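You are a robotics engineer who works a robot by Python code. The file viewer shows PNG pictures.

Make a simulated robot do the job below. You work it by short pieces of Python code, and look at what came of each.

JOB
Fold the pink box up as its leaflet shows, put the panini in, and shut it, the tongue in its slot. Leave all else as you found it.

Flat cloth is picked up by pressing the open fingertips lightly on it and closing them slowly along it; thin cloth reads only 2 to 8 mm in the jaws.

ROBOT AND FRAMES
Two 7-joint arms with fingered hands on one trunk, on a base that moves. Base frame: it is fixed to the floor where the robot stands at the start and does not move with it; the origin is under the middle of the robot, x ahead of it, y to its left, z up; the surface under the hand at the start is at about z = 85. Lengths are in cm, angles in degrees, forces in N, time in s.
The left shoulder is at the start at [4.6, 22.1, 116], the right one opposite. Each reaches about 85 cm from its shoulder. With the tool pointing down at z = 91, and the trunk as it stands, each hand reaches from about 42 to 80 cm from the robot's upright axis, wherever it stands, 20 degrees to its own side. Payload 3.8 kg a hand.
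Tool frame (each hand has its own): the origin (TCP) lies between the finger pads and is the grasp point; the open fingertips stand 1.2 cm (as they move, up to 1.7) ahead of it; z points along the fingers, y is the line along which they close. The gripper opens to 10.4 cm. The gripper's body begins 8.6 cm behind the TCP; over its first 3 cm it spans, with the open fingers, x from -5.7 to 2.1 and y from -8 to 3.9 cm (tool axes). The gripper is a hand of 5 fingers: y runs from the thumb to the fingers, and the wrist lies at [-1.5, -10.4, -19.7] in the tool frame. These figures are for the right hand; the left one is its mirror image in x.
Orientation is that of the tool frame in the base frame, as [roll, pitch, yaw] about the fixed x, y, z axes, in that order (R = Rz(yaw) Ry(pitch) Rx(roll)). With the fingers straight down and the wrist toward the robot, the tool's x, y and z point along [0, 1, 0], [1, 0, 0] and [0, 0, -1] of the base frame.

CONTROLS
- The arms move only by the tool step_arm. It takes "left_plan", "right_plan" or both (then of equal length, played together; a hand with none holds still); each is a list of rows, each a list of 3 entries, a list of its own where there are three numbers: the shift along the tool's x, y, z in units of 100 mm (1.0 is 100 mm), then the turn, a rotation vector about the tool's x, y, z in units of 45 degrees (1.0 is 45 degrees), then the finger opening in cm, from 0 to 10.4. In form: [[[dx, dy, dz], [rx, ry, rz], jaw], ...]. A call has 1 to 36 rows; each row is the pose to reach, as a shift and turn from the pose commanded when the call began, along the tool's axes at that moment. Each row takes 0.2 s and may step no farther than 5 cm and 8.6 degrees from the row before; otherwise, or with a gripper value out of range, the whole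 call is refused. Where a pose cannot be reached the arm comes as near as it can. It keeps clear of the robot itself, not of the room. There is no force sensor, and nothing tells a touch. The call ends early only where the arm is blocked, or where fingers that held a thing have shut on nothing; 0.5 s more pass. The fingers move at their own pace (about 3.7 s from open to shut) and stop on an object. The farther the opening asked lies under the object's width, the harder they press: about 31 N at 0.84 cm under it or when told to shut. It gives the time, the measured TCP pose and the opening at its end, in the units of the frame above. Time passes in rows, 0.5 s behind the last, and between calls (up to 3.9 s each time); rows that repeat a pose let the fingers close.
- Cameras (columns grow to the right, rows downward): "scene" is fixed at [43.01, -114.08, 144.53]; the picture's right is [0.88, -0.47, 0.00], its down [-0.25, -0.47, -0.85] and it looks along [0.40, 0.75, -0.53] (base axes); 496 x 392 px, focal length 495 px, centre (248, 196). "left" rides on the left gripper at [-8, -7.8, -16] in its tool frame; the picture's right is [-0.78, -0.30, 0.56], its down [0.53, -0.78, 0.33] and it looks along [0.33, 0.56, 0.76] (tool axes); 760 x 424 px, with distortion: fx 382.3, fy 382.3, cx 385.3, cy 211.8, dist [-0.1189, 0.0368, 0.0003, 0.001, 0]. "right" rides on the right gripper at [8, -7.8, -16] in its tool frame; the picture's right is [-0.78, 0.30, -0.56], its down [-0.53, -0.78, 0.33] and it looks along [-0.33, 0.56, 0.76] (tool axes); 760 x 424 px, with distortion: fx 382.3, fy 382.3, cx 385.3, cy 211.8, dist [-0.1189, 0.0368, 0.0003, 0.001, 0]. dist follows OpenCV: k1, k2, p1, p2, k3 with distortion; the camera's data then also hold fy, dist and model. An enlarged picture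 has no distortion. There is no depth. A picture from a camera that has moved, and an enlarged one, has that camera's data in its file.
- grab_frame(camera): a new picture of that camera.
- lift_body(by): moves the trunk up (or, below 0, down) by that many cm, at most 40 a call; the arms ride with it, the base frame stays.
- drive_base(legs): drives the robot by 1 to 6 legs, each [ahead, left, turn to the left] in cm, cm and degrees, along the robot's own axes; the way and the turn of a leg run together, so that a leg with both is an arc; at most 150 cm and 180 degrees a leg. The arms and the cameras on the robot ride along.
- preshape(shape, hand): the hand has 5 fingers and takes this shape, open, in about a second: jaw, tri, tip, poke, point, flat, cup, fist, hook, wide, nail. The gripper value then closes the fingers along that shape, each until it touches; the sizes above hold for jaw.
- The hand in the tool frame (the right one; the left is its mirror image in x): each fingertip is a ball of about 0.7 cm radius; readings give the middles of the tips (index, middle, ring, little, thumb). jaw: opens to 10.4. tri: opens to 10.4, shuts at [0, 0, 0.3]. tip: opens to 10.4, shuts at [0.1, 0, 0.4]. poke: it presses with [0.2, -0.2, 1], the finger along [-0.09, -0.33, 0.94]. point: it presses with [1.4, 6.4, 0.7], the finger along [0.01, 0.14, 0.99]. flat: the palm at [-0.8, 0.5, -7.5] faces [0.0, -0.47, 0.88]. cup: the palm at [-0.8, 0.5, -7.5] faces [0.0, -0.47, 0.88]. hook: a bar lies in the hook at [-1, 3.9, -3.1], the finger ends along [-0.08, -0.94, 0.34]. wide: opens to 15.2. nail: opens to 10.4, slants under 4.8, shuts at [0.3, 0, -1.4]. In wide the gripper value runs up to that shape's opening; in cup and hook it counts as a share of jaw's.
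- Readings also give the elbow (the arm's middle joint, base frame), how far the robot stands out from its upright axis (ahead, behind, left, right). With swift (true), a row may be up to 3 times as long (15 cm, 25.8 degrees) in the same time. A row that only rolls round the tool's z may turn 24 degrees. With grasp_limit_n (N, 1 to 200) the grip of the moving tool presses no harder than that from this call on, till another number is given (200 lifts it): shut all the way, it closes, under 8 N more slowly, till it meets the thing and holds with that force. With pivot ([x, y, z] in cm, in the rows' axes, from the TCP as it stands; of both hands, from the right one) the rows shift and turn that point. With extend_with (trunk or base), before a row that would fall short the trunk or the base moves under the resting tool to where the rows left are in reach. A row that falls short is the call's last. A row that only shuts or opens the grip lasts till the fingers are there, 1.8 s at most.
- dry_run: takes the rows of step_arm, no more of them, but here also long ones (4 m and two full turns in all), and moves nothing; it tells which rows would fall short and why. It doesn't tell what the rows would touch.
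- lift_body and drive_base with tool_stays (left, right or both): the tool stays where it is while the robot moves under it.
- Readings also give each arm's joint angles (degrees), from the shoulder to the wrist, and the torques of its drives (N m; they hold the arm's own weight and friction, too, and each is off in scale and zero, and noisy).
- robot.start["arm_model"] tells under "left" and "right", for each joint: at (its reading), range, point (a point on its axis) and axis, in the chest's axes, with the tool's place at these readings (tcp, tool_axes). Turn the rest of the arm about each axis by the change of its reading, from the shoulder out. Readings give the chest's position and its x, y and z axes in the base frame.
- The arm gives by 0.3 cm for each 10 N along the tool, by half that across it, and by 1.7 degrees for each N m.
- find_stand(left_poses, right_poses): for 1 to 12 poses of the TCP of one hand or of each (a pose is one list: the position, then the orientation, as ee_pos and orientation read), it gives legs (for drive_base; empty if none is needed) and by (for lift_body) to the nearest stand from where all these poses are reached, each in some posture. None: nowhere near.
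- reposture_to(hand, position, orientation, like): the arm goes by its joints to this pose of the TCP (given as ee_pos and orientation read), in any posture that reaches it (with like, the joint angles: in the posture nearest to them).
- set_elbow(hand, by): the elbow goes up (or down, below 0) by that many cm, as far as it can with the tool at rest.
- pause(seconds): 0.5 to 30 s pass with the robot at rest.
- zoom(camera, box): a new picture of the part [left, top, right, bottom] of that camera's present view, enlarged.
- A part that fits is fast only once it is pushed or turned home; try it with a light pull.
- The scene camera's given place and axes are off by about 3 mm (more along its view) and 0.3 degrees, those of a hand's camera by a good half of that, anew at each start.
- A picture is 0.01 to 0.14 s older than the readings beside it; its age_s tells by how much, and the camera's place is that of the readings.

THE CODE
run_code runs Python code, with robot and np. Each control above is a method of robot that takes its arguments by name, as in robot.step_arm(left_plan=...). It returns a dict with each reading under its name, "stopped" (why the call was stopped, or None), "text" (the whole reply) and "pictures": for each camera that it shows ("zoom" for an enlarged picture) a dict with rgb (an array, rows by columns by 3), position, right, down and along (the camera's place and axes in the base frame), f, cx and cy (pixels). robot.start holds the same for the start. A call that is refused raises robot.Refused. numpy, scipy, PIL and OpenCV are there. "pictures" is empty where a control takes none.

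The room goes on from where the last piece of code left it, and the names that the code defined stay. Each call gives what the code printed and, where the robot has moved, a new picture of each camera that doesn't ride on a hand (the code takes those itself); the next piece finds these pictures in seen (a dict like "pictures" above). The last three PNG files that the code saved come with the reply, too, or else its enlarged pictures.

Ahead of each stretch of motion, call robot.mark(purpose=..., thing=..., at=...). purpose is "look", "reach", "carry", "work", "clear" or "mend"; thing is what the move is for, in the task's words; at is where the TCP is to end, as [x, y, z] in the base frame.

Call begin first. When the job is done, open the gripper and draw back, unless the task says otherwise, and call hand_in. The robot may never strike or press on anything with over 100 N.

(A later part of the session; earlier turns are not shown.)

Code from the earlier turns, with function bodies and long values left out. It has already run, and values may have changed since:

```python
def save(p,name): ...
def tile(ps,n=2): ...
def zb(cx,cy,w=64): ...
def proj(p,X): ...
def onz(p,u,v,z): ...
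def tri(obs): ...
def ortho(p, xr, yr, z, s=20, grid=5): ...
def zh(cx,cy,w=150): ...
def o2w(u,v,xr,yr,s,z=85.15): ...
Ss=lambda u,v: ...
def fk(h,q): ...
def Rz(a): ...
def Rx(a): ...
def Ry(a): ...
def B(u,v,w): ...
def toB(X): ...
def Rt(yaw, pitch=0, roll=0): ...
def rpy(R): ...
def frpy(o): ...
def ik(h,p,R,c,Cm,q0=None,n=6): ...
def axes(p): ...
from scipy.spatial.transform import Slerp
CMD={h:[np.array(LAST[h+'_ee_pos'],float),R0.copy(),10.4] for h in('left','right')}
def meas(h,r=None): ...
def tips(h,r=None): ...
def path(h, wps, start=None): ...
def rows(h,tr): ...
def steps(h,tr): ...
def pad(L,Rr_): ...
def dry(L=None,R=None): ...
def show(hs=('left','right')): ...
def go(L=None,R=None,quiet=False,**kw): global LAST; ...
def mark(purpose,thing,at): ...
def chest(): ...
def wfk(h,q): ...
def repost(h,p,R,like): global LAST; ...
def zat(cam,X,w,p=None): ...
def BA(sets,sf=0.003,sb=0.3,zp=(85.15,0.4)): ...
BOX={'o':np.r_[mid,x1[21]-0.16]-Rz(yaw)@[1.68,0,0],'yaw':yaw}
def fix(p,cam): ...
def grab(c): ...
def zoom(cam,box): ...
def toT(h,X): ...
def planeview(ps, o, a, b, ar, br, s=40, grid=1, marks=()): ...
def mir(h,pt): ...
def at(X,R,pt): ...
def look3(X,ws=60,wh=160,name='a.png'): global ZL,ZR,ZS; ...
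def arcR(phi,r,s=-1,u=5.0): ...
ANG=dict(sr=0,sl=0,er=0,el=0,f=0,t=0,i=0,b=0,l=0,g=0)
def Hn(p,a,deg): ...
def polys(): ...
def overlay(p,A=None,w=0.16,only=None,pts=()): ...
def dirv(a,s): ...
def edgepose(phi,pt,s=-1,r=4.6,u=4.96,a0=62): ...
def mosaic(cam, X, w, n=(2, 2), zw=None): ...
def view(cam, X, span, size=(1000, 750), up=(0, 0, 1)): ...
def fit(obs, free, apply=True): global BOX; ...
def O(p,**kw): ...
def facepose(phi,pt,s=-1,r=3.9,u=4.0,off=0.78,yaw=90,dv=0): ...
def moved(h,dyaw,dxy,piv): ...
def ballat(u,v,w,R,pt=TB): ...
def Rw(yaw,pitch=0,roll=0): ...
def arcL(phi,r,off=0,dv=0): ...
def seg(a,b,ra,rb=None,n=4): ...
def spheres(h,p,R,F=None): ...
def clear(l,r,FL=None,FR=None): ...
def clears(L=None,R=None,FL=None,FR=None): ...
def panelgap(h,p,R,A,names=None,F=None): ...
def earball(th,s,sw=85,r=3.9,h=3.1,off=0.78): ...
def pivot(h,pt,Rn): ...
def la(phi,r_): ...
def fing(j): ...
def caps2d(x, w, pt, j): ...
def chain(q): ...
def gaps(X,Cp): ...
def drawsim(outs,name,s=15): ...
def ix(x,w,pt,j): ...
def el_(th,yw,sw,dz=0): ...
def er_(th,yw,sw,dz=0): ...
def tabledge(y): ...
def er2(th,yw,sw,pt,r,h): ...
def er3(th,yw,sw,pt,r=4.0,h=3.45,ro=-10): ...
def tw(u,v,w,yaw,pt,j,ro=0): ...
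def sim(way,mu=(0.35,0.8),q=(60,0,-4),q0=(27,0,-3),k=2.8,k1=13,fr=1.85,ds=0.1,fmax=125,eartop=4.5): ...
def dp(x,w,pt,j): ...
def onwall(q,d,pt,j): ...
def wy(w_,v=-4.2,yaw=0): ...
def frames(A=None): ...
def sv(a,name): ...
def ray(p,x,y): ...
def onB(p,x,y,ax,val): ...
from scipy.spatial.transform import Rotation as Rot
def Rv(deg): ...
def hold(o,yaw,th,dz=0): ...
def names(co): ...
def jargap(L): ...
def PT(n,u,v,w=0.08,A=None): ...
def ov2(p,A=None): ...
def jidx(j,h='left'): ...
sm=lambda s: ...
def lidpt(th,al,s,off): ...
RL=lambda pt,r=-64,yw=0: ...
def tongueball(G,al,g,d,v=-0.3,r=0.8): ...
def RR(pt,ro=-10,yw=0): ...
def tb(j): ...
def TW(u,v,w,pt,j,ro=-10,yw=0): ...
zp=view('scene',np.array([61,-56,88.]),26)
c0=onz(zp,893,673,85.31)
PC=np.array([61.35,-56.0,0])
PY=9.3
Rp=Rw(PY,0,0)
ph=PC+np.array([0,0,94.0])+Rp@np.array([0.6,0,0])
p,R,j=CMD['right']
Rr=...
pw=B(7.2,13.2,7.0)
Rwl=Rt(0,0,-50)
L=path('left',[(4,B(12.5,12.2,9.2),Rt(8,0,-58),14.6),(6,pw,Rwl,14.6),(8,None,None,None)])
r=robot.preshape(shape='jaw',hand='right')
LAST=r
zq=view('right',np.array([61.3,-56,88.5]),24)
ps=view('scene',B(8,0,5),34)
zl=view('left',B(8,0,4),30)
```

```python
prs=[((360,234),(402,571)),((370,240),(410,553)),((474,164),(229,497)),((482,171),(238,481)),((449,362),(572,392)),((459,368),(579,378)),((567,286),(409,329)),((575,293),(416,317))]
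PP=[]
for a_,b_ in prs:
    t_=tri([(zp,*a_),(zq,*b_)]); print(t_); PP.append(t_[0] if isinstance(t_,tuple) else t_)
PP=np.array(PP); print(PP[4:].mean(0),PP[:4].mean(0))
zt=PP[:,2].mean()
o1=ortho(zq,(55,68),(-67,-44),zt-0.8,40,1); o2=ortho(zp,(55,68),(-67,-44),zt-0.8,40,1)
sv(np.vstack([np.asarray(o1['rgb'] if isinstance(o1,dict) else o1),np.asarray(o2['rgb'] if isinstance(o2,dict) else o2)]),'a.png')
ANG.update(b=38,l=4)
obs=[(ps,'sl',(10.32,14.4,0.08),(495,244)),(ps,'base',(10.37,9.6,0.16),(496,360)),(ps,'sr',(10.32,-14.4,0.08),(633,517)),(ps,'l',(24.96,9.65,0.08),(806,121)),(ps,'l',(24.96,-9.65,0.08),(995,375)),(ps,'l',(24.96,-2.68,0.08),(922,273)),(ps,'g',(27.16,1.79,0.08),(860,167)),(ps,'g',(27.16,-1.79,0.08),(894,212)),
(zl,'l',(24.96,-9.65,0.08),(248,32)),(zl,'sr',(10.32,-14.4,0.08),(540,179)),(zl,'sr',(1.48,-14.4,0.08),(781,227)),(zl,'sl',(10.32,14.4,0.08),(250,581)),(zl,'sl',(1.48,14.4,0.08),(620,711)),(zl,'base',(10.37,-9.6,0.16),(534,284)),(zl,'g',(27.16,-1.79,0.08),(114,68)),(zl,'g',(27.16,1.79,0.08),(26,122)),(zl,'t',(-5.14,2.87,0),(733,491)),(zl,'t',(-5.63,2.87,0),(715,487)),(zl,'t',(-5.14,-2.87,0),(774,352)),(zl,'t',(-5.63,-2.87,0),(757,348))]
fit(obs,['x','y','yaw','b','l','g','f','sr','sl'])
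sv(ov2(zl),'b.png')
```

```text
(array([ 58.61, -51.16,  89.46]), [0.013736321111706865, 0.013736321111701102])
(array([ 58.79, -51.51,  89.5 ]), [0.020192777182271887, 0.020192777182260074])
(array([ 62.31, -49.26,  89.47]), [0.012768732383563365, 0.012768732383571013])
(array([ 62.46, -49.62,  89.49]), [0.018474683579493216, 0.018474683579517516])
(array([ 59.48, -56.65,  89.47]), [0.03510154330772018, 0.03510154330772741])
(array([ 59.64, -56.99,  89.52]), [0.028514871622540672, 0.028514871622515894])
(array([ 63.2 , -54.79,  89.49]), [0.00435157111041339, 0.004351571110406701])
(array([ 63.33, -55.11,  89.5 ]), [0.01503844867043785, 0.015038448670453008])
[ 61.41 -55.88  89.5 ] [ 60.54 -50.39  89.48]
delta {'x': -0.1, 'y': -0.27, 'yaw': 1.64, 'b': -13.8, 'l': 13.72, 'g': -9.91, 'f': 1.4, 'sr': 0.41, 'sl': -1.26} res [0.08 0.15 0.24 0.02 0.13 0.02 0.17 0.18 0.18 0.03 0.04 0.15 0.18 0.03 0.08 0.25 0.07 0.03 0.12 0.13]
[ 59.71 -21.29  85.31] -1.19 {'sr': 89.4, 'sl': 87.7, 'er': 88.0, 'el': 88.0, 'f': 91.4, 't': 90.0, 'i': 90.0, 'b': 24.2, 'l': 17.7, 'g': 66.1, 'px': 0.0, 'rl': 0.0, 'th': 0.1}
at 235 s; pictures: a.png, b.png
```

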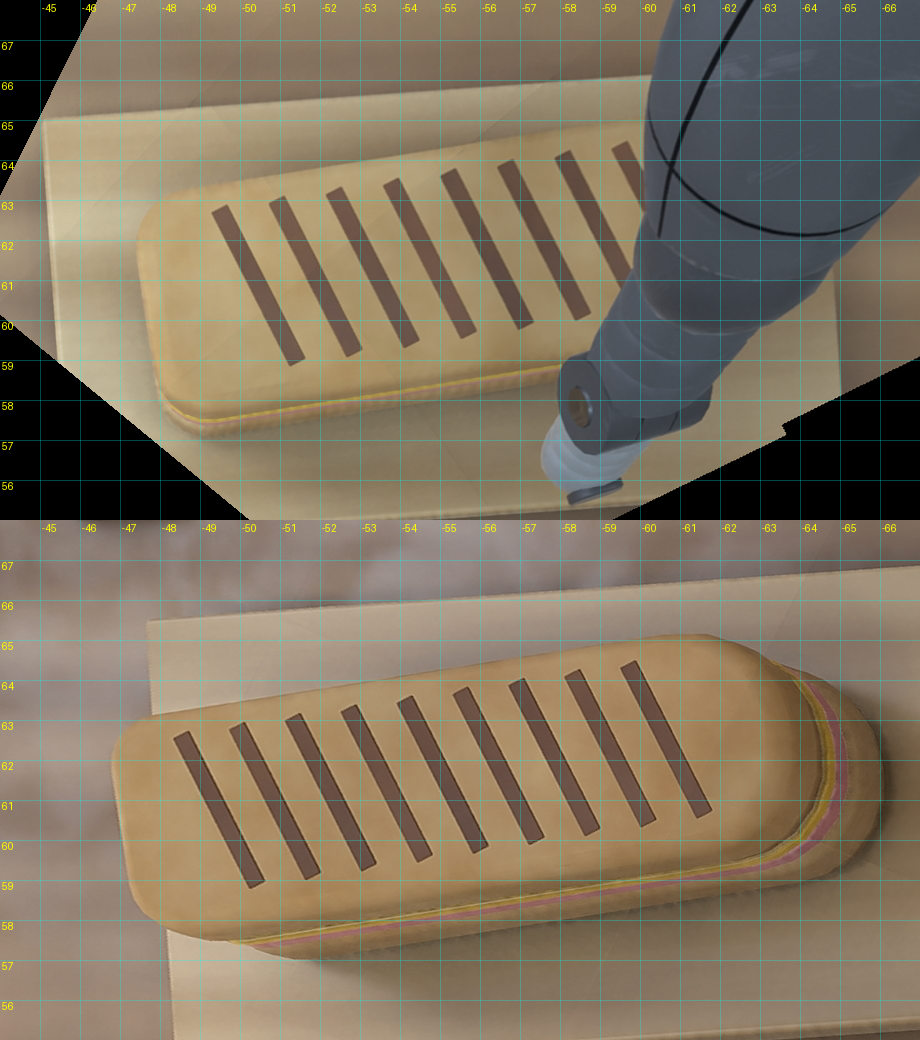

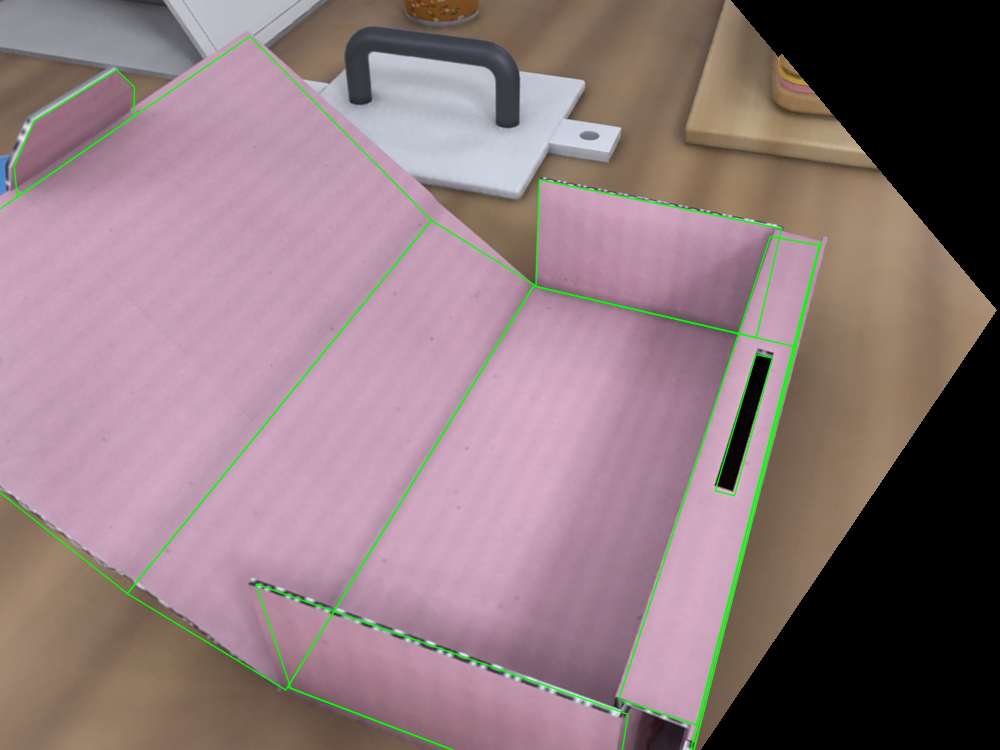

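```python
PC=np.array([61.41,-55.85,0]); PY=9.0
Rp=Rw(PY,-3,0)
pg=PC+np.array([0,0,88.45])+Rp@np.array([0.45,0,0])
Rr=path('right',[(5,pg,Rp,7.6),(4,None,None,5.0),(1,None,None,5.0)])
d=dry(None,Rr); assert 'short' not in d['text']
mark('reach','panini',pg)
go(None,Rr,grasp_limit_n=10); print(LAST['right_fingertips'])
zq=view('right',np.array([61.3,-56,88.5]),24); zp2=view('scene',np.array([61,-56,89.]),26)
sv(zq,'a.png'); sv(zp2,'b.png')
```

```text
right 10 rows, max step [1.4 0.6]
every row is in reach
right fingertips at the last pose, as now bent (base frame): [[66.8, -53.9, 87.7], [66.6, -55.8, 87.8], [66.9, -57.4, 88.0], [66.9, -59.0, 89.6], [55.5, -56.3, 88.6]]
t 239.7
left box [ 7.58 13.29  6.9 ] err [-0.09  0.04 -0.1 ] rot [-0.05  0.1   0.04] w 14.62
   idx [-0.55  7.9  -1.19] th [-0.02 -8.14 -1.32] | box idx [15.49 13.62  8.1 ] th [-0.53 14.52  7.76]
   q [ 28.4  29.  -18.9 105.4  58.8 -58.7  39.2] tq [11.41  3.11  5.4   5.8   0.31  0.87 -0.01] elb [29.07, 20.05, 92.64]
right box [  2.41 -34.16   3.09] err [ 0.07 -0.08 -0.05] rot [-0.2  -0.21 -0.29] w 5.14
   idx [0.64 3.42 0.42] th [ 0.04 -3.29  0.26] | box idx [  5.63 -32.91   2.5 ] th [ -0.84 -34.72   2.99]
   q [ 13.3  40.7  14.8 107.5  48.  -84.8  -7.5] tq [9.18 9.41 4.92 5.22 0.1  0.54 0.05] elb [22.33, -56.96, 94.88]
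[[0.64, 3.42, 0.42], [-1.09, 3.34, 0.41], [-2.77, 3.29, 0.02], [-4.3, 3.22, -1.14], [0.04, -3.29, 0.26]]
at 240 s; pictures: scene, a.png, b.png
```

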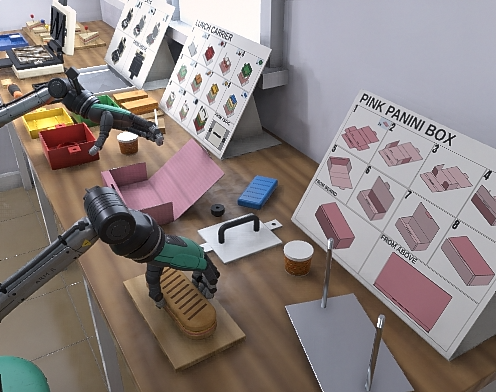

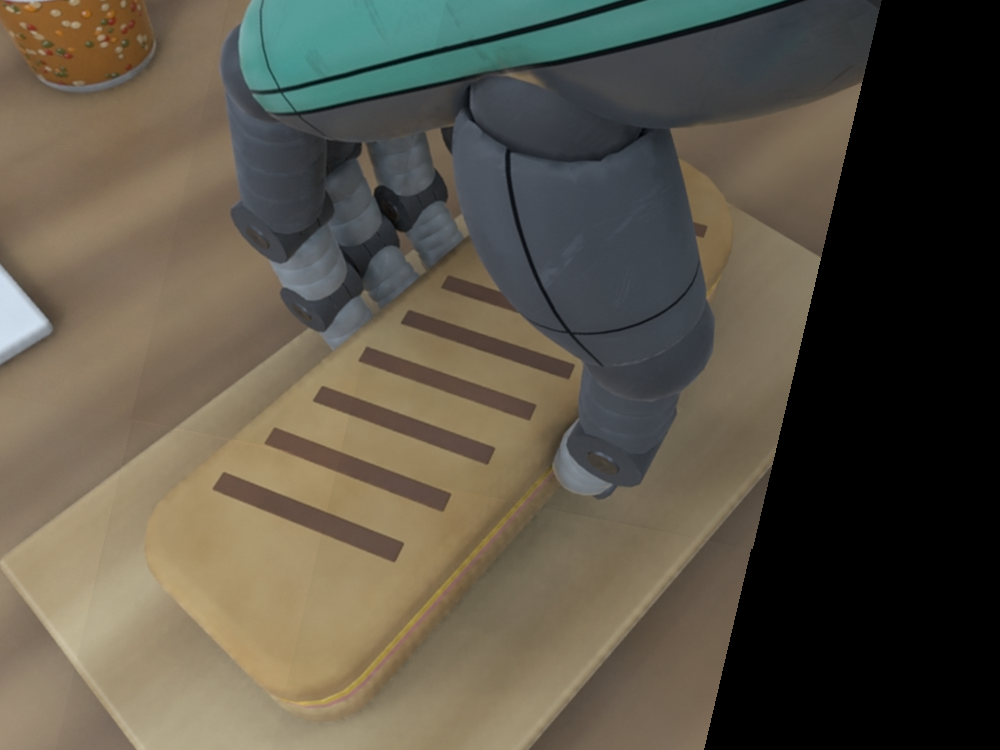

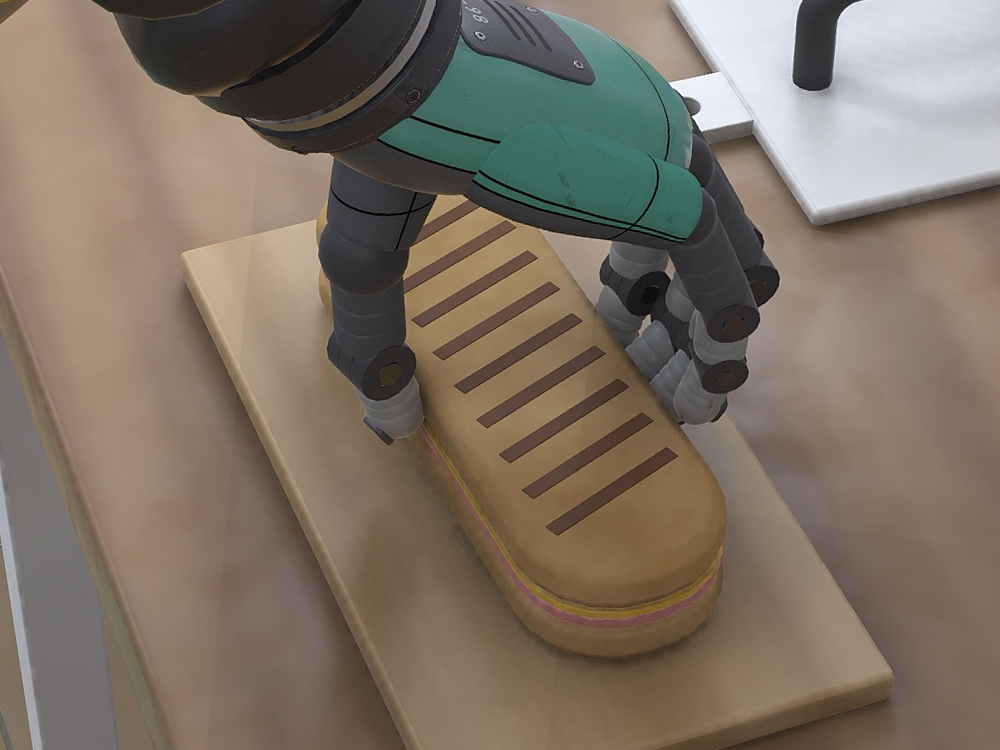

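```python
Rb=Rt(0,-3,0)
pin=B(7.25,0,0.16+2.12)+Rb@np.array([0.45,0,0])
pov=pin+np.array([0,0,6.2])
Rr=path('right',[(1,pg+[0,0,0.1],Rp,4.4),(4,pg+np.array([0.3,1.0,4.0]),Rw(8,-3,0),4.4),(4,np.array([63.2,-45,94.2]),Rw(5,-3,0),4.4),(6,np.array([66.4,-25,94.2]),Rw(-0.5,-3,0),4.4),(3,pov,Rb,4.4)])
d=dry(None,Rr); assert 'short' not in d['text']
clears(None,Rr)
mark('carry','panini',pin)
go(None,Rr); print(LAST['right_fingertips'])
ANG.update(b=33,l=3,g=72)
ps=view('scene',B(7,0,6),34); zl=view('left',B(7,0,5),28); zr=view('right',B(6,2,5),24)
sv(ov2(zl),'a.png'); sv(ov2(zr),'b.png'); sv(ov2(ps),'c.png')
```

```text
right 18 rows, max step [3.7 0.9]
every row is in reach
right fingertips at the last pose, as now bent (base frame): [[70.4, -20.5, 93.2], [70.3, -22.2, 93.2], [70.2, -23.8, 93.6], [70.2, -25.4, 94.8], [63.7, -20.8, 93.7]]
hand-hand (6.3, 'cam', 'cam', 17)
t 243.9
left box [ 7.59 13.29  6.89] err [-0.08  0.04 -0.11] rot [-0.05  0.1   0.04] w 14.62
   idx [-0.55  7.9  -1.19] th [-0.02 -8.14 -1.32] | box idx [15.5  13.62  8.09] th [-0.52 14.52  7.75]
   q [ 28.4  29.  -18.9 105.5  58.8 -58.8  39.3] tq [11.46  3.32  5.48  5.63  0.37  0.91 -0.04] elb [29.07, 20.05, 92.64]
right box [7.31 0.49 8.52] err [0.06 0.04 0.04] rot [ 0.   -0.09  0.11] w 5.04
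   idx [0.64 3.42 0.42] th [-0.06 -3.34  0.31] | box idx [10.7   1.13  7.92] th [3.96 0.44 8.39]
   q [  48.8   12.4  -35.5  104.    14.2 -103.1   39. ] tq [13.67 -1.55  4.45  5.71 -0.44  0.7   0.  ] elb [38.35, -41.77, 95.97]
[[0.64, 3.42, 0.42], [-1.09, 3.34, 0.41], [-2.66, 3.37, -0.02], [-4.34, 3.18, -1.13], [-0.06, -3.34, 0.31]]
at 244 s; pictures: scene, a.png, b.png, c.png
```

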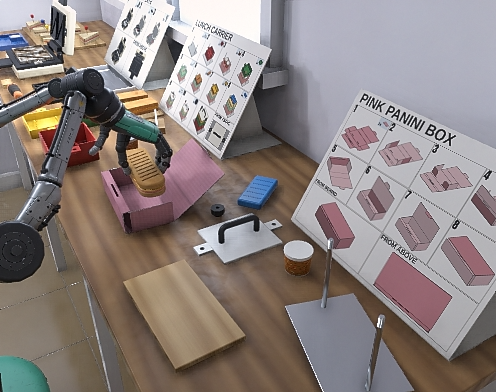

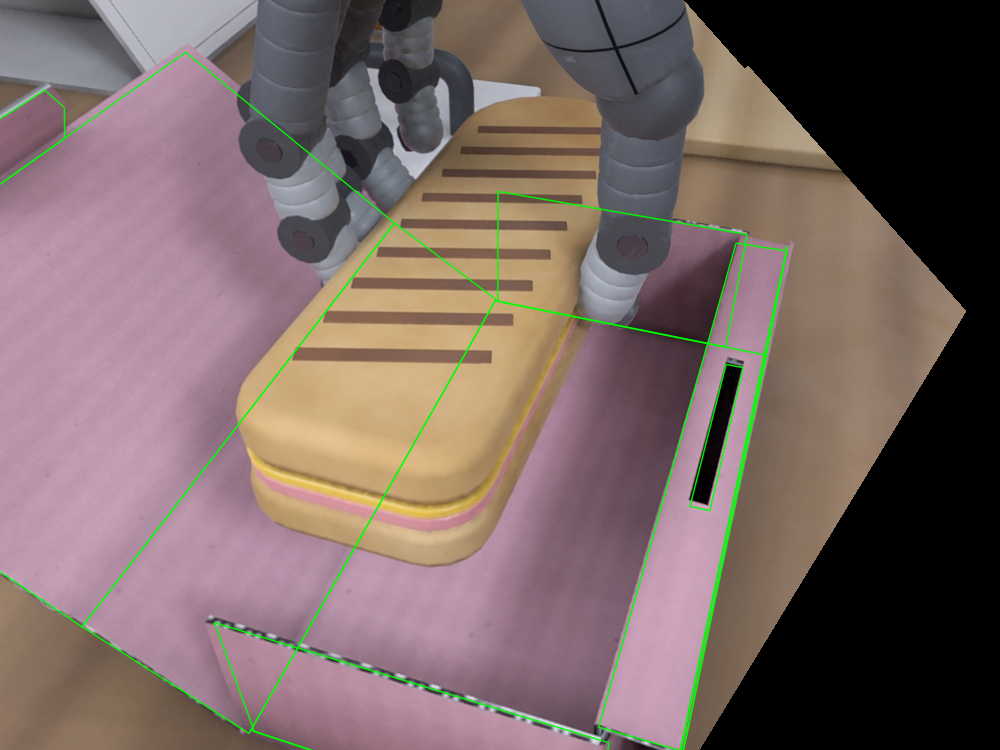

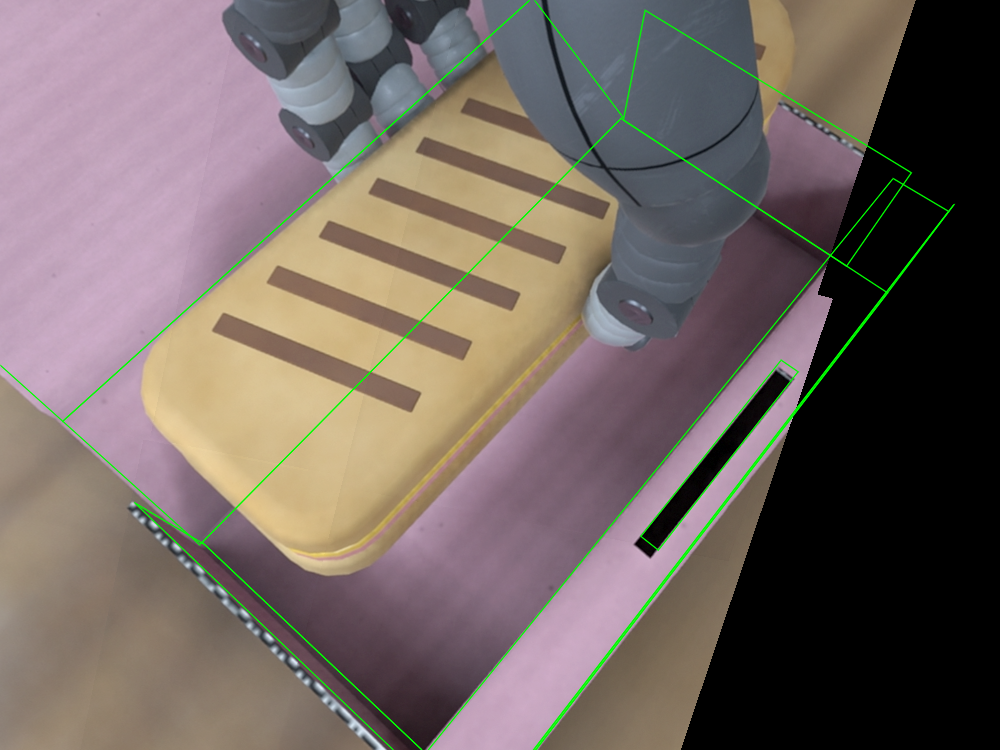

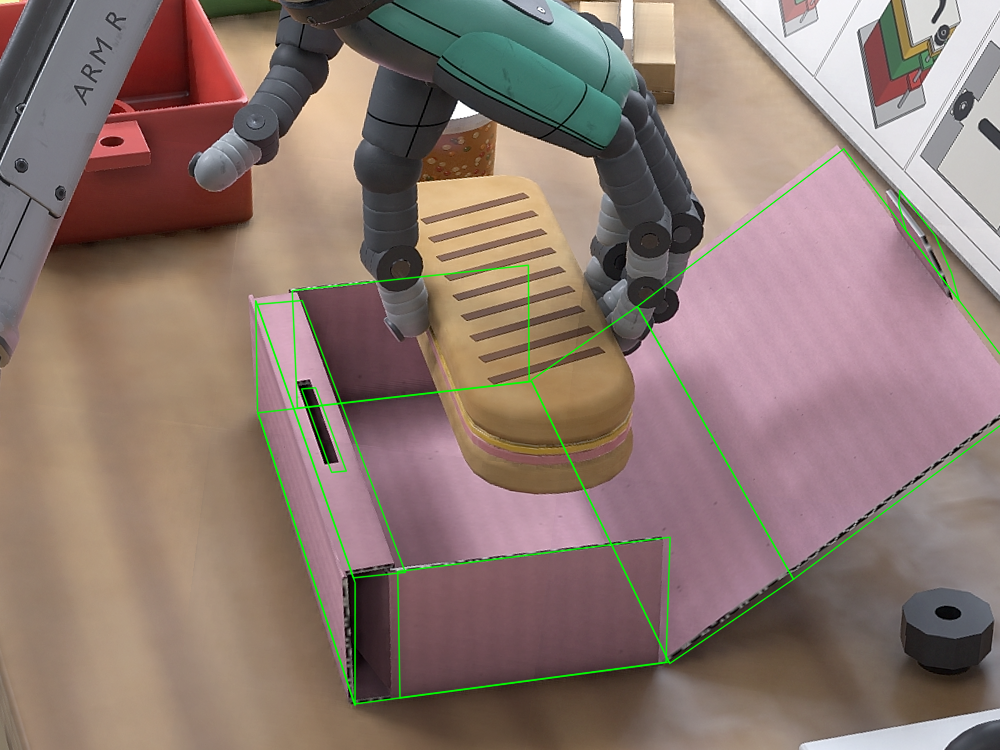

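```python
for a_,b_ in [((424,220),(491,357)),((526,196),(297,353)),((601,350),(479,129)),((455,298),(567,226)),((561,270),(401,223))]:
    t_=tri([(ps,*a_),(zl,*b_)]); print(toB(t_[0]).round(2),np.round(t_[1],2))
for nm,a_,b_ in [('slotLf',(297,381),(708,506)),('slotRf',(327,464),(743,360)),('sr front',(388,569),(747,232)),('sl front',(291,291),(603,738))]:
    t_=tri([(ps,*a_),(zl,*b_)]); print(nm,toB(t_[0]).round(2),np.round(t_[1],2))
Rr=path('right',[(6,pin,Rb,4.4)]); clears(None,Rr)
```

```text
[5.5  4.79 9.77] [0.1 0.1]
[9.43 5.97 9.73] [0.13 0.13]
[ 9.26 -5.18  9.56] [0.14 0.14]
[ 5.39 -0.83  9.64] [0.12 0.12]
[9.35 0.42 9.64] [0.17 0.17]
slotLf [0.58 2.99 4.96] [0.08 0.08]
slotRf [ 0.57 -2.81  5.  ] [0.08 0.08]
sr front [ 1.34 -9.54  5.01] [0.14 0.14]
sl front [1.52 9.71 4.91] [0.08 0.08]
hand-hand (6.2, 'cam', 'cam', 0)
at 244 s; pictures: none, as the robot has not moved
```

```python
ub=B(1,0,0)-B(0,0,0); vb=B(0,1,0)-B(0,0,0)
pin2=pov-0.22*ub+0.25*vb+np.array([0,0,-6.27]); Rb2=Rt(0.4,-3,0)
Rr=path('right',[(2,pin2+[0,0,4.6],Rb2,4.4),(3,pin2+[0,0,0.8],Rb2,4.4),(2,pin2,Rb2,4.4),(3,pin2+0.15*ub+[0,0,0.05],Rb2,6.2)])
d=dry(None,Rr); assert 'short' not in d['text']
mark('carry','panini',pin2)
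go(None,Rr); print(LAST['right_fingertips'])
ps=view('scene',B(7,0,4),30); zl=view('left',B(7,0,3),28); zr=view('right',B(6,2,2),24)
sv(zl,'a.png'); sv(ov2(zr),'b.png'); sv(ov2(ps),'c.png')
```

```text
right 10 rows, max step [1.4 0.2]
every row is in reach
right fingertips at the last pose, as now bent (base frame): [[70.3, -20.2, 87.0], [70.3, -21.9, 87.0], [70.3, -23.5, 87.4], [70.1, -25.2, 88.6], [63.6, -20.8, 87.4]]
t 246.8
left box [ 7.57 13.3   6.89] err [-0.1   0.05 -0.11] rot [-0.05  0.1   0.04] w 14.62
   idx [-0.55  7.9  -1.19] th [-0.02 -8.14 -1.32] | box idx [15.48 13.63  8.09] th [-0.54 14.53  7.75]
   q [ 28.4  29.  -18.9 105.5  58.8 -58.8  39.3] tq [11.35  3.15  5.24  5.85  0.35  0.88 -0.02] elb [29.07, 20.05, 92.64]
right box [7.15 0.76 2.21] err [-0.03  0.06 -0.05] rot [-0.1  -0.1   0.01] w 6.17
   idx [0.6  3.81 0.44] th [-0.02 -4.01  0.2 ] | box idx [10.93  1.38  1.58] th [3.14 0.71 2.21]
   q [ 42.4  14.  -37.7 102.3  11.4 -94.6  39.9] tq [12.77 -1.37  4.03  5.72 -0.44  0.51  0.02] elb [35.99, -42.43, 93.68]
[[0.6, 3.81, 0.44], [-1.02, 3.76, 0.4], [-2.77, 3.81, 0.01], [-4.32, 4.08, -1.21], [-0.02, -4.01, 0.2]]
at 247 s; pictures: scene, a.png, b.png, c.png
```

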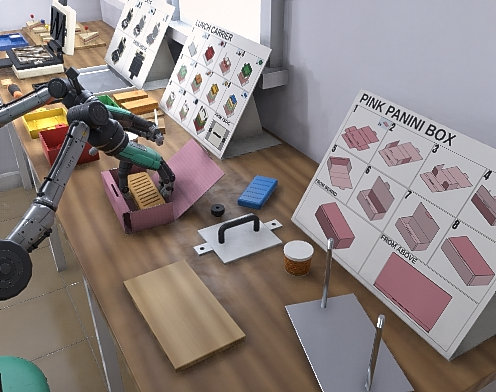

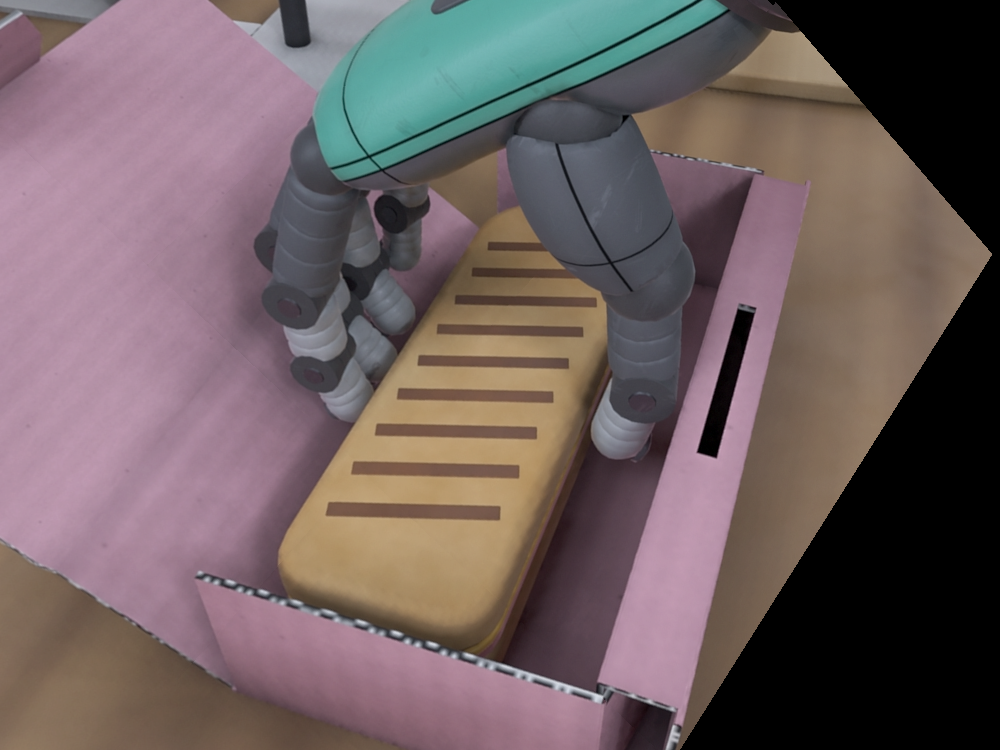

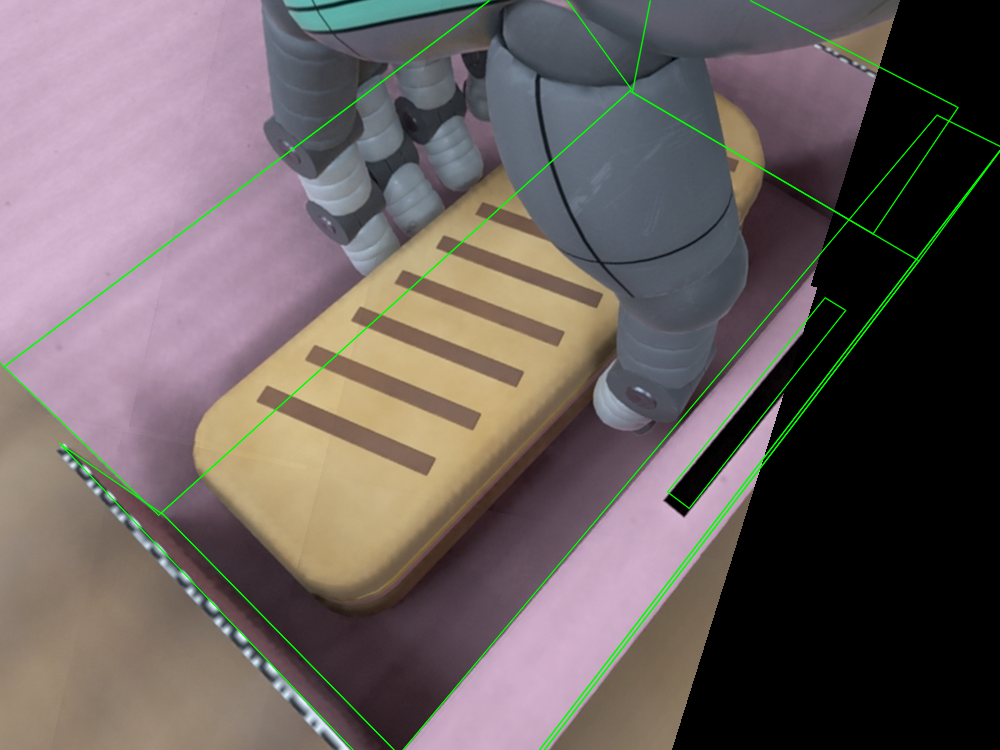

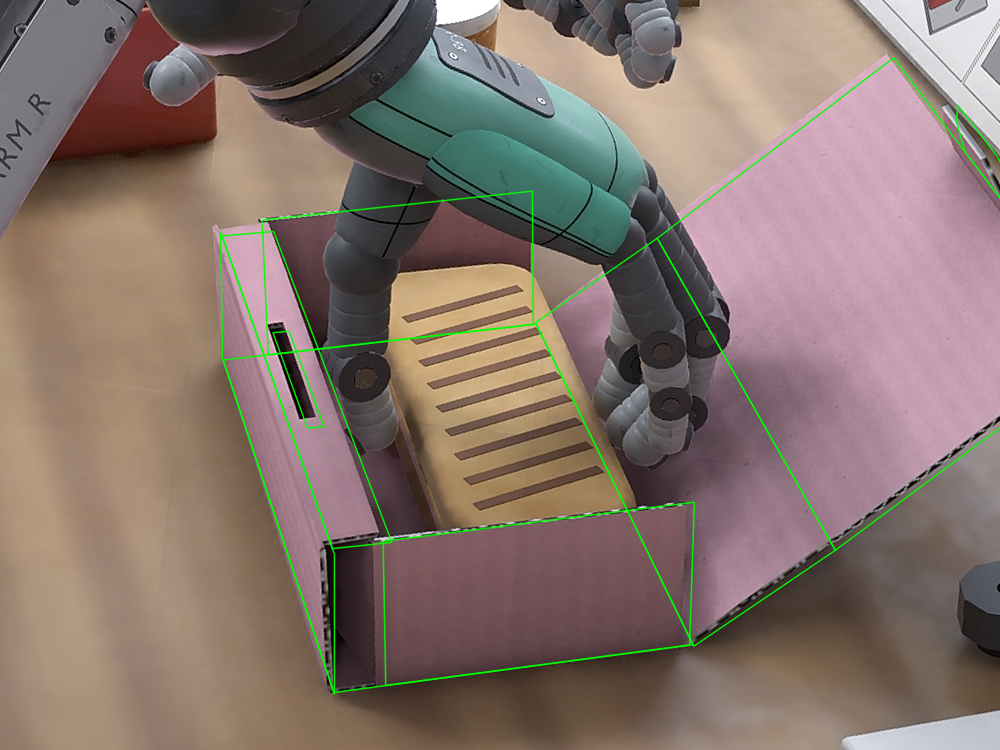

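```python
BOX['o']=BOX['o']+np.array([-0.07,0.08,0]); BOX['yaw']-=0.5
ub=B(1,0,0)-B(0,0,0); vb=B(0,1,0)-B(0,0,0)
def Yw(a): return Rot.from_euler('z',a,degrees=True).as_matrix()
def wi(j): return np.array([-0.6,j/2+0.62,np.interp(j,[8,10,12,14.6],[0.42,0.3,-0.2,-1.15])])
def lidball(b,l,s,off,v=7.2):
    b_,a_=np.radians([b,b+l]); return B(10.42+4.88*np.cos(b_)+s*np.cos(a_)+off*np.sin(a_),v,0.08+4.88*np.sin(b_)+s*np.sin(a_)-off*np.cos(a_))
Ra=Rv(-11)@Yw(-14)@Rt(0,0,-52); Rm=Yw(-32)@Rt(0,0,-50); Re=Rt(-55,20,-3)
sl_=Slerp([36,92,163],Rot.from_matrix([Ra,Rm,Re]))
KEY=[(33,3),(38,4),(45,6),(52,10),(59,16),(65,23),(70,31),(74,40),(77,49),(79,58),(80,66),(80.5,73),(80.5,78),(80.5,81)]
wl=[(2,None,None,14.0),(5,B(21.7,12.2,5.6)-Ra@wi(11.4),Ra,11.4),(3,lidball(33,3,7.9,2.7)-Ra@wi(10),Ra,10.0)]
for b_,l_ in KEY[1:]:
    a_=b_+l_; R_=sl_(a_).as_matrix(); s_=np.interp(a_,[36,163],[7.9,7.2])
    n_=np.sin(np.radians(a_))*ub+np.array([0,0,-np.cos(np.radians(a_))])
    z_=R_[:,2]; off=0.8+max(0,2.4*(z_@n_)/abs(z_@vb))*0.85
    X=lidball(b_,l_,s_,off); p_=X-R_@wi(10); wl.append((1,p_,R_,10.0))
    X0=lidball(b_,l_,s_,0)
    print(a_,round(off,2),toB(X).round(1),'others',[(round((p_+R_@np.array(t)-X0)@n_,2),round(toB(p_+R_@np.array(t))[1],1)) for t in [(1.1,5.7,0.4),(2.8,5.8,0),(-0.6,6.05,-1.35)]],'thumb',toB(p_+R_@np.array([0,-5.8,0.2])).round(1))
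L=path('left',wl)
p,R,j=CMD['right']
pw2=B(11,-18,10); Rw2=Yw(20)@Rt(0,0,40)
Rr=path('right',[(3,p+[0,0,4.6]+0.1*ub,R,6.3),(3,B(7.6,-5,10),Yw(5)@Rt(0,2,10),6.3),(6,pw2,Rw2,6.3),(len(L)-12,None,None,None)])
d=dry(L,Rr); clears(L,Rr); print(jargap(L))
print([ (toB(p_+R_@np.array([-2.8,3.8,0])).round(1)) for p_,R_,j_ in Rr[:12]])
```

```text
42 1.38 [21.   7.2  7.3] others [(np.float64(2.51), np.float64(8.1)), (np.float64(3.55), np.float64(9.4)), (np.float64(1.35), np.float64(8.3))] thumb [10.3 10.8  8.8]
51 1.1 [19.6  7.2  8.9] others [(np.float64(2.15), np.float64(8.1)), (np.float64(3.16), np.float64(9.4)), (np.float64(1.27), np.float64(8.3))] thumb [ 9.  11.3 10. ]
62 0.8 [17.8  7.2 10.4] others [(np.float64(1.74), np.float64(8.1)), (np.float64(2.71), np.float64(9.3)), (np.float64(1.23), np.float64(8.2))] thumb [ 7.4 12.  11.1]
75 0.8 [15.7  7.2 11.5] others [(np.float64(1.59), np.float64(8.1)), (np.float64(2.49), np.float64(9.3)), (np.float64(1.52), np.float64(8.1))] thumb [ 5.7 12.7 11.7]
88 0.8 [13.5  7.2 12.1] others [(np.float64(1.42), np.float64(8.0)), (np.float64(2.24), np.float64(9.2)), (np.float64(1.79), np.float64(8.1))] thumb [ 4.  13.4 11.8]
101 0.8 [11.4  7.2 12.2] others [(np.float64(1.31), np.float64(8.1)), (np.float64(2.07), np.float64(9.2)), (np.float64(1.95), np.float64(8.0))] thumb [ 2.2 13.9 11.2]
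114 0.8 [ 9.5  7.2 11.9] others [(np.float64(1.25), np.float64(8.1)), (np.float64(1.99), np.float64(9.3)), (np.float64(2.07), np.float64(7.8))] thumb [ 0.8 14.4 10.1]
126 0.8 [ 7.8  7.2 11.3] others [(np.float64(1.2), np.float64(8.1)), (np.float64(1.94), np.float64(9.3)), (np.float64(2.18), np.float64(7.7))] thumb [-0.3 14.8  8.8]
137 0.8 [ 6.5  7.2 10.5] others [(np.float64(1.16), np.float64(8.1)), (np.float64(1.9), np.float64(9.3)), (np.float64(2.26), np.float64(7.6))] thumb [-1.  15.2  7.4]
146 0.8 [5.7 7.2 9.6] others [(np.float64(1.13), np.float64(8.1)), (np.float64(1.86), np.float64(9.2)), (np.float64(2.33), np.float64(7.5))] thumb [-1.3 15.6  6.2]
153.5 0.8 [5.1 7.2 8.8] others [(np.float64(1.11), np.float64(8.1)), (np.float64(1.83), np.float64(9.2)), (np.float64(2.37), np.float64(7.5))] thumb [-1.4 15.9  5.2]
158.5 0.8 [4.8 7.2 8.3] others [(np.float64(1.09), np.float64(8.1)), (np.float64(1.81), np.float64(9.1)), (np.float64(2.39), np.float64(7.4))] thumb [-1.4 16.1  4.5]
161.5 0.8 [4.6 7.2 7.9] others [(np.float64(1.08), np.float64(8.1)), (np.float64(1.79), np.float64(9.1)), (np.float64(2.41), np.float64(7.4))] thumb [-1.3 16.2  4.1]
left 23 rows, max step [2.5 9.4]
right 23 rows, max step [2.6 5.7]
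every row is in reach
left fingertips at the last pose, as now bent (base frame): [[65.4, -15.4, 95.4], [66.9, -14.6, 95.1], [68.2, -13.7, 95.5], [69.1, -11.6, 97.1], [57.2, -2.7, 90.1]]
right fingertips at the last pose, as now bent (base frame): [[73.5, -37.7, 95.4], [73.9, -38.9, 94.3], [74.4, -40.4, 93.5], [75.3, -42.1, 93.5], [66.3, -40.6, 95.1]]
hand-hand (6.1, 'cam', 'cam', 1)
3.3422667962864887
[array([11.1, -2.1,  3.3]), array([11.1, -2.1,  5. ]), array([11.2, -2.1,  6.7]), array([11.3, -3.4,  7.8]), array([11.5, -5.4,  8.9]), array([11.6, -7.4,  9.6]), array([12.2, -9.5,  9.3]), array([ 12.8, -11.7,   9.1]), array([ 13.6, -13.9,   8.8]), array([ 14.3, -16. ,   8.6]), array([ 14.9, -17.6,   8.4]), array([ 15.3, -18.7,   8.2])]
at 247 s; pictures: scene
```

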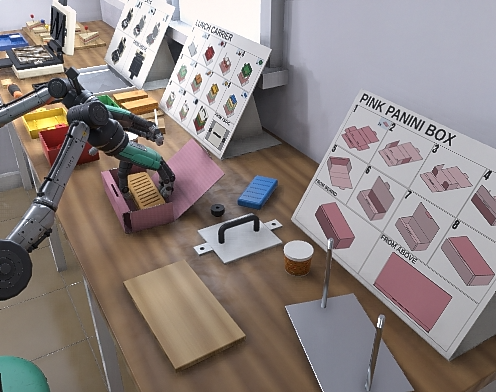

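```python
Re=Rt(-52,13,-8); sl_=Slerp([36,92,163],Rot.from_matrix([Ra,Yw(-34)@Rt(0,0,-46),Re]))
KA=np.array(KEY,float); tt=np.linspace(0,len(KEY)-1,16)[1:]
wl=[(2,None,None,14.0),(5,B(21.7,12.2,5.6)-Ra@wi(11.4),Ra,11.4),(3,lidball(33,3,7.9,2.7)-Ra@wi(10),Ra,10.0)]
for t_ in tt:
    b_,l_=[np.interp(t_,np.arange(len(KEY)),KA[:,k]) for k in (0,1)]
    a_=b_+l_; R_=sl_(a_).as_matrix(); s_=np.interp(a_,[36,163],[7.9,7.2])
    n_=np.sin(np.radians(a_))*ub+np.array([0,0,-np.cos(np.radians(a_))])
    z_=R_[:,2]; off=0.8+max(0,2.4*(z_@n_)/abs(z_@vb))*0.85
    wl.append((1,lidball(b_,l_,s_,off)-R_@wi(10),R_,10.0))
L=path('left',wl)
pw2=B(9.5,-17.5,10.5)
Rr=path('right',[(3,p+[0,0,4.6]+0.1*ub,R,6.3),(3,B(7.6,-5,10),Yw(5)@Rt(0,2,10),6.3),(6,pw2,Rw2,6.3),(len(L)-12,None,None,None)])
d=dry(L,Rr); print(jargap(L))
assert 'short' not in d['text'] and jargap(L)>2
mark('work','lid of the pink box, swung shut',L[-1][0])
go(L,Rr)
ANG.update(b=80.5,l=81,g=72)
ps=view('scene',B(6,0,4),24); zl=view('left',B(2,1,5.5),14); zr=view('right',B(5,-2,5),22)
sv(ov2(zl),'a.png'); sv(ov2(zr),'b.png'); sv(ov2(ps),'c.png')
```

```text
left 25 rows, max step [2.3 6.5]
right 25 rows, max step [2.4 5.7]
every row is in reach
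left fingertips at the last pose, as now bent (base frame): [[65.7, -15.5, 95.2], [67.2, -14.6, 94.7], [68.5, -13.6, 95.0], [69.5, -11.6, 96.5], [56.5, -2.9, 91.7]]
right fingertips at the last pose, as now bent (base frame): [[72.0, -37.1, 95.9], [72.4, -38.4, 94.8], [72.9, -39.8, 94.0], [73.8, -41.6, 94.0], [64.8, -40.1, 95.6]]
3.3422667962864887
t 252.3
left box [ 1.51 11.82  6.89] err [-0.05 -0.01 -0.01] rot [-0.01  0.01  0.07] w 9.68
   idx [-0.68  5.61  0.42] th [ 0.07 -5.83  0.2 ] | box idx [4.52 7.11 7.83] th [-2.1  16.15  5.4 ]
   q [ 36.2  34.3 -27.8 112.4  65.2 -69.6  -8.3] tq [10.64  2.59  6.06  4.59  0.49  0.87 -0.01] elb [31.27, 22.38, 95.39]
right box [  9.62 -17.55  10.45] err [ 0.12 -0.05 -0.05] rot [ 0.06 -0.2  -0.07] w 6.17
   idx [0.6  3.81 0.44] th [-0.02 -4.01  0.2 ] | box idx [ 12.94 -15.55  10.5 ] th [  5.81 -18.82  10.28]
   q [ 39.6  26.9   4.7  85.9  69.1 -91.7   2.4] tq [13.    5.35  3.14  5.76  0.81  0.59 -0.06] elb [33.75, -50.48, 95.76]
at 252 s; pictures: scene, a.png, b.png, c.png
```

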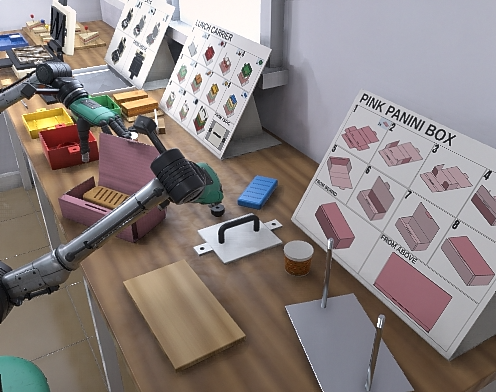

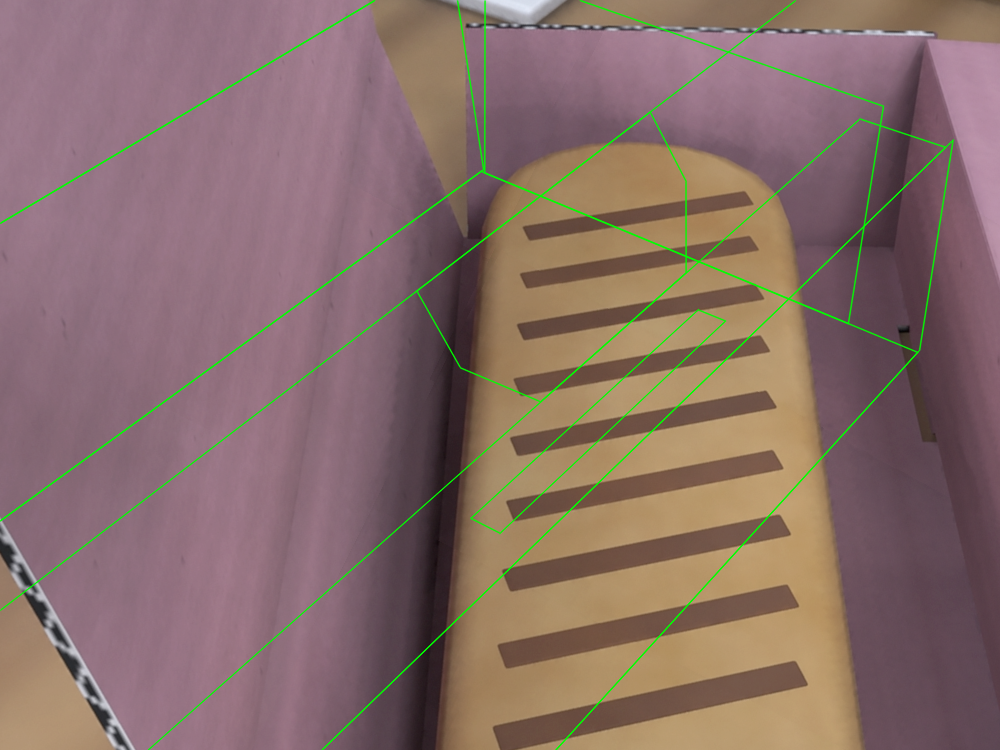

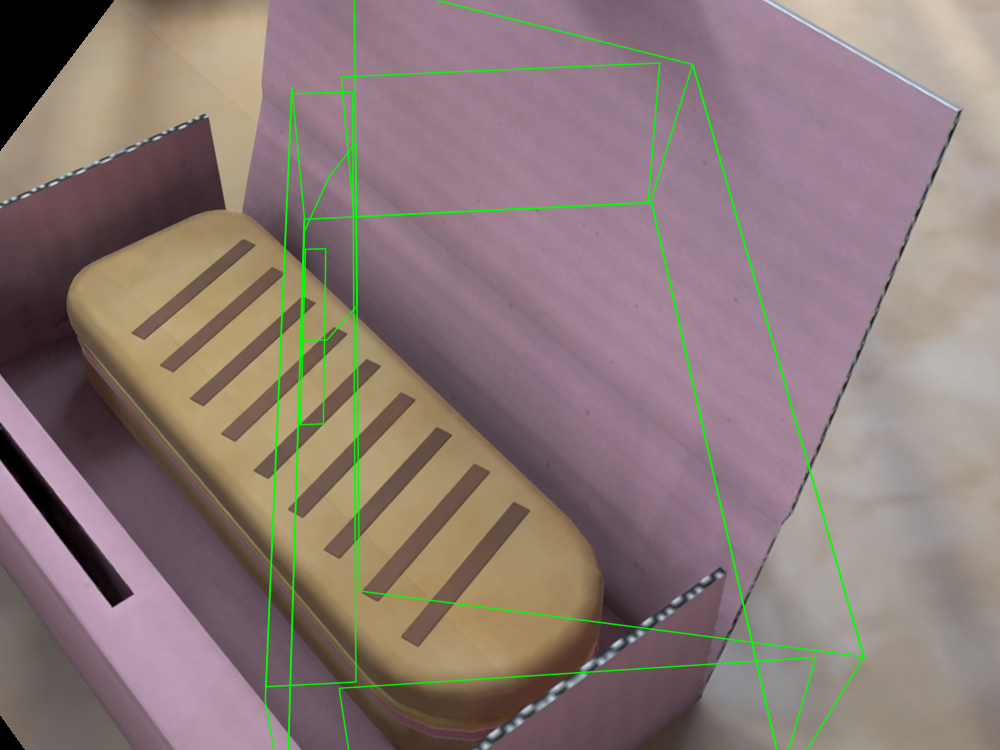

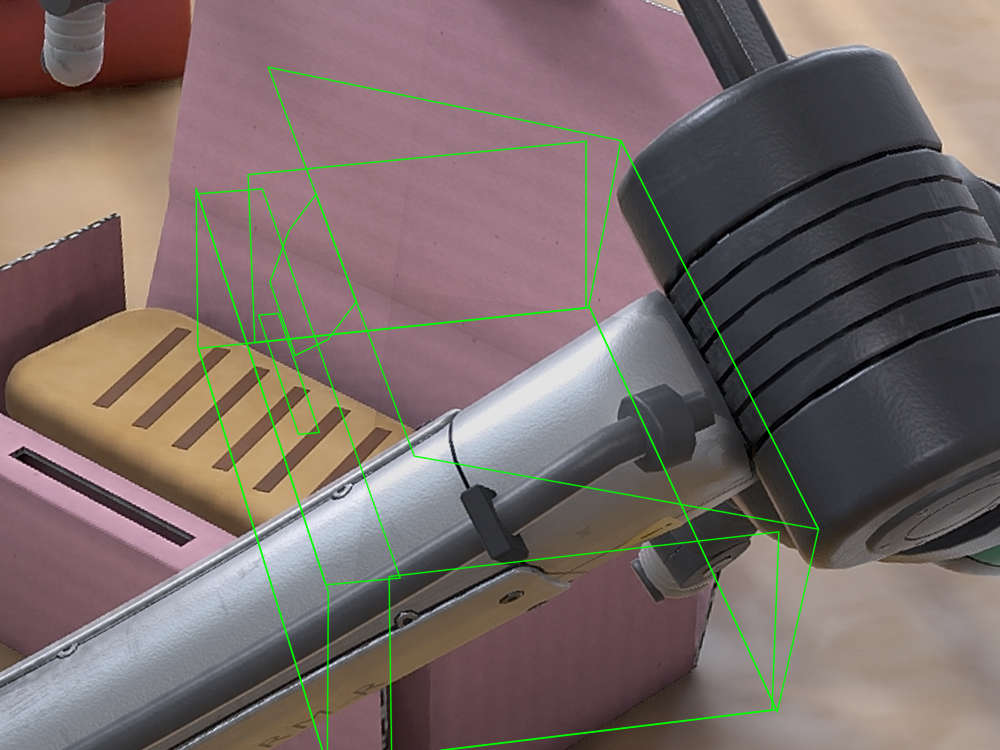

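```python
C=np.array([58,-24,90.])
ps=view('scene',C,36); zl=view('left',C+[2,2,2],30); zr=view('right',C+[2,2,2],32)
sv(zl,'a.png'); sv(zr,'b.png'); sv(ps,'c.png')
```

```text
at 252 s; pictures: a.png, b.png, c.png
```

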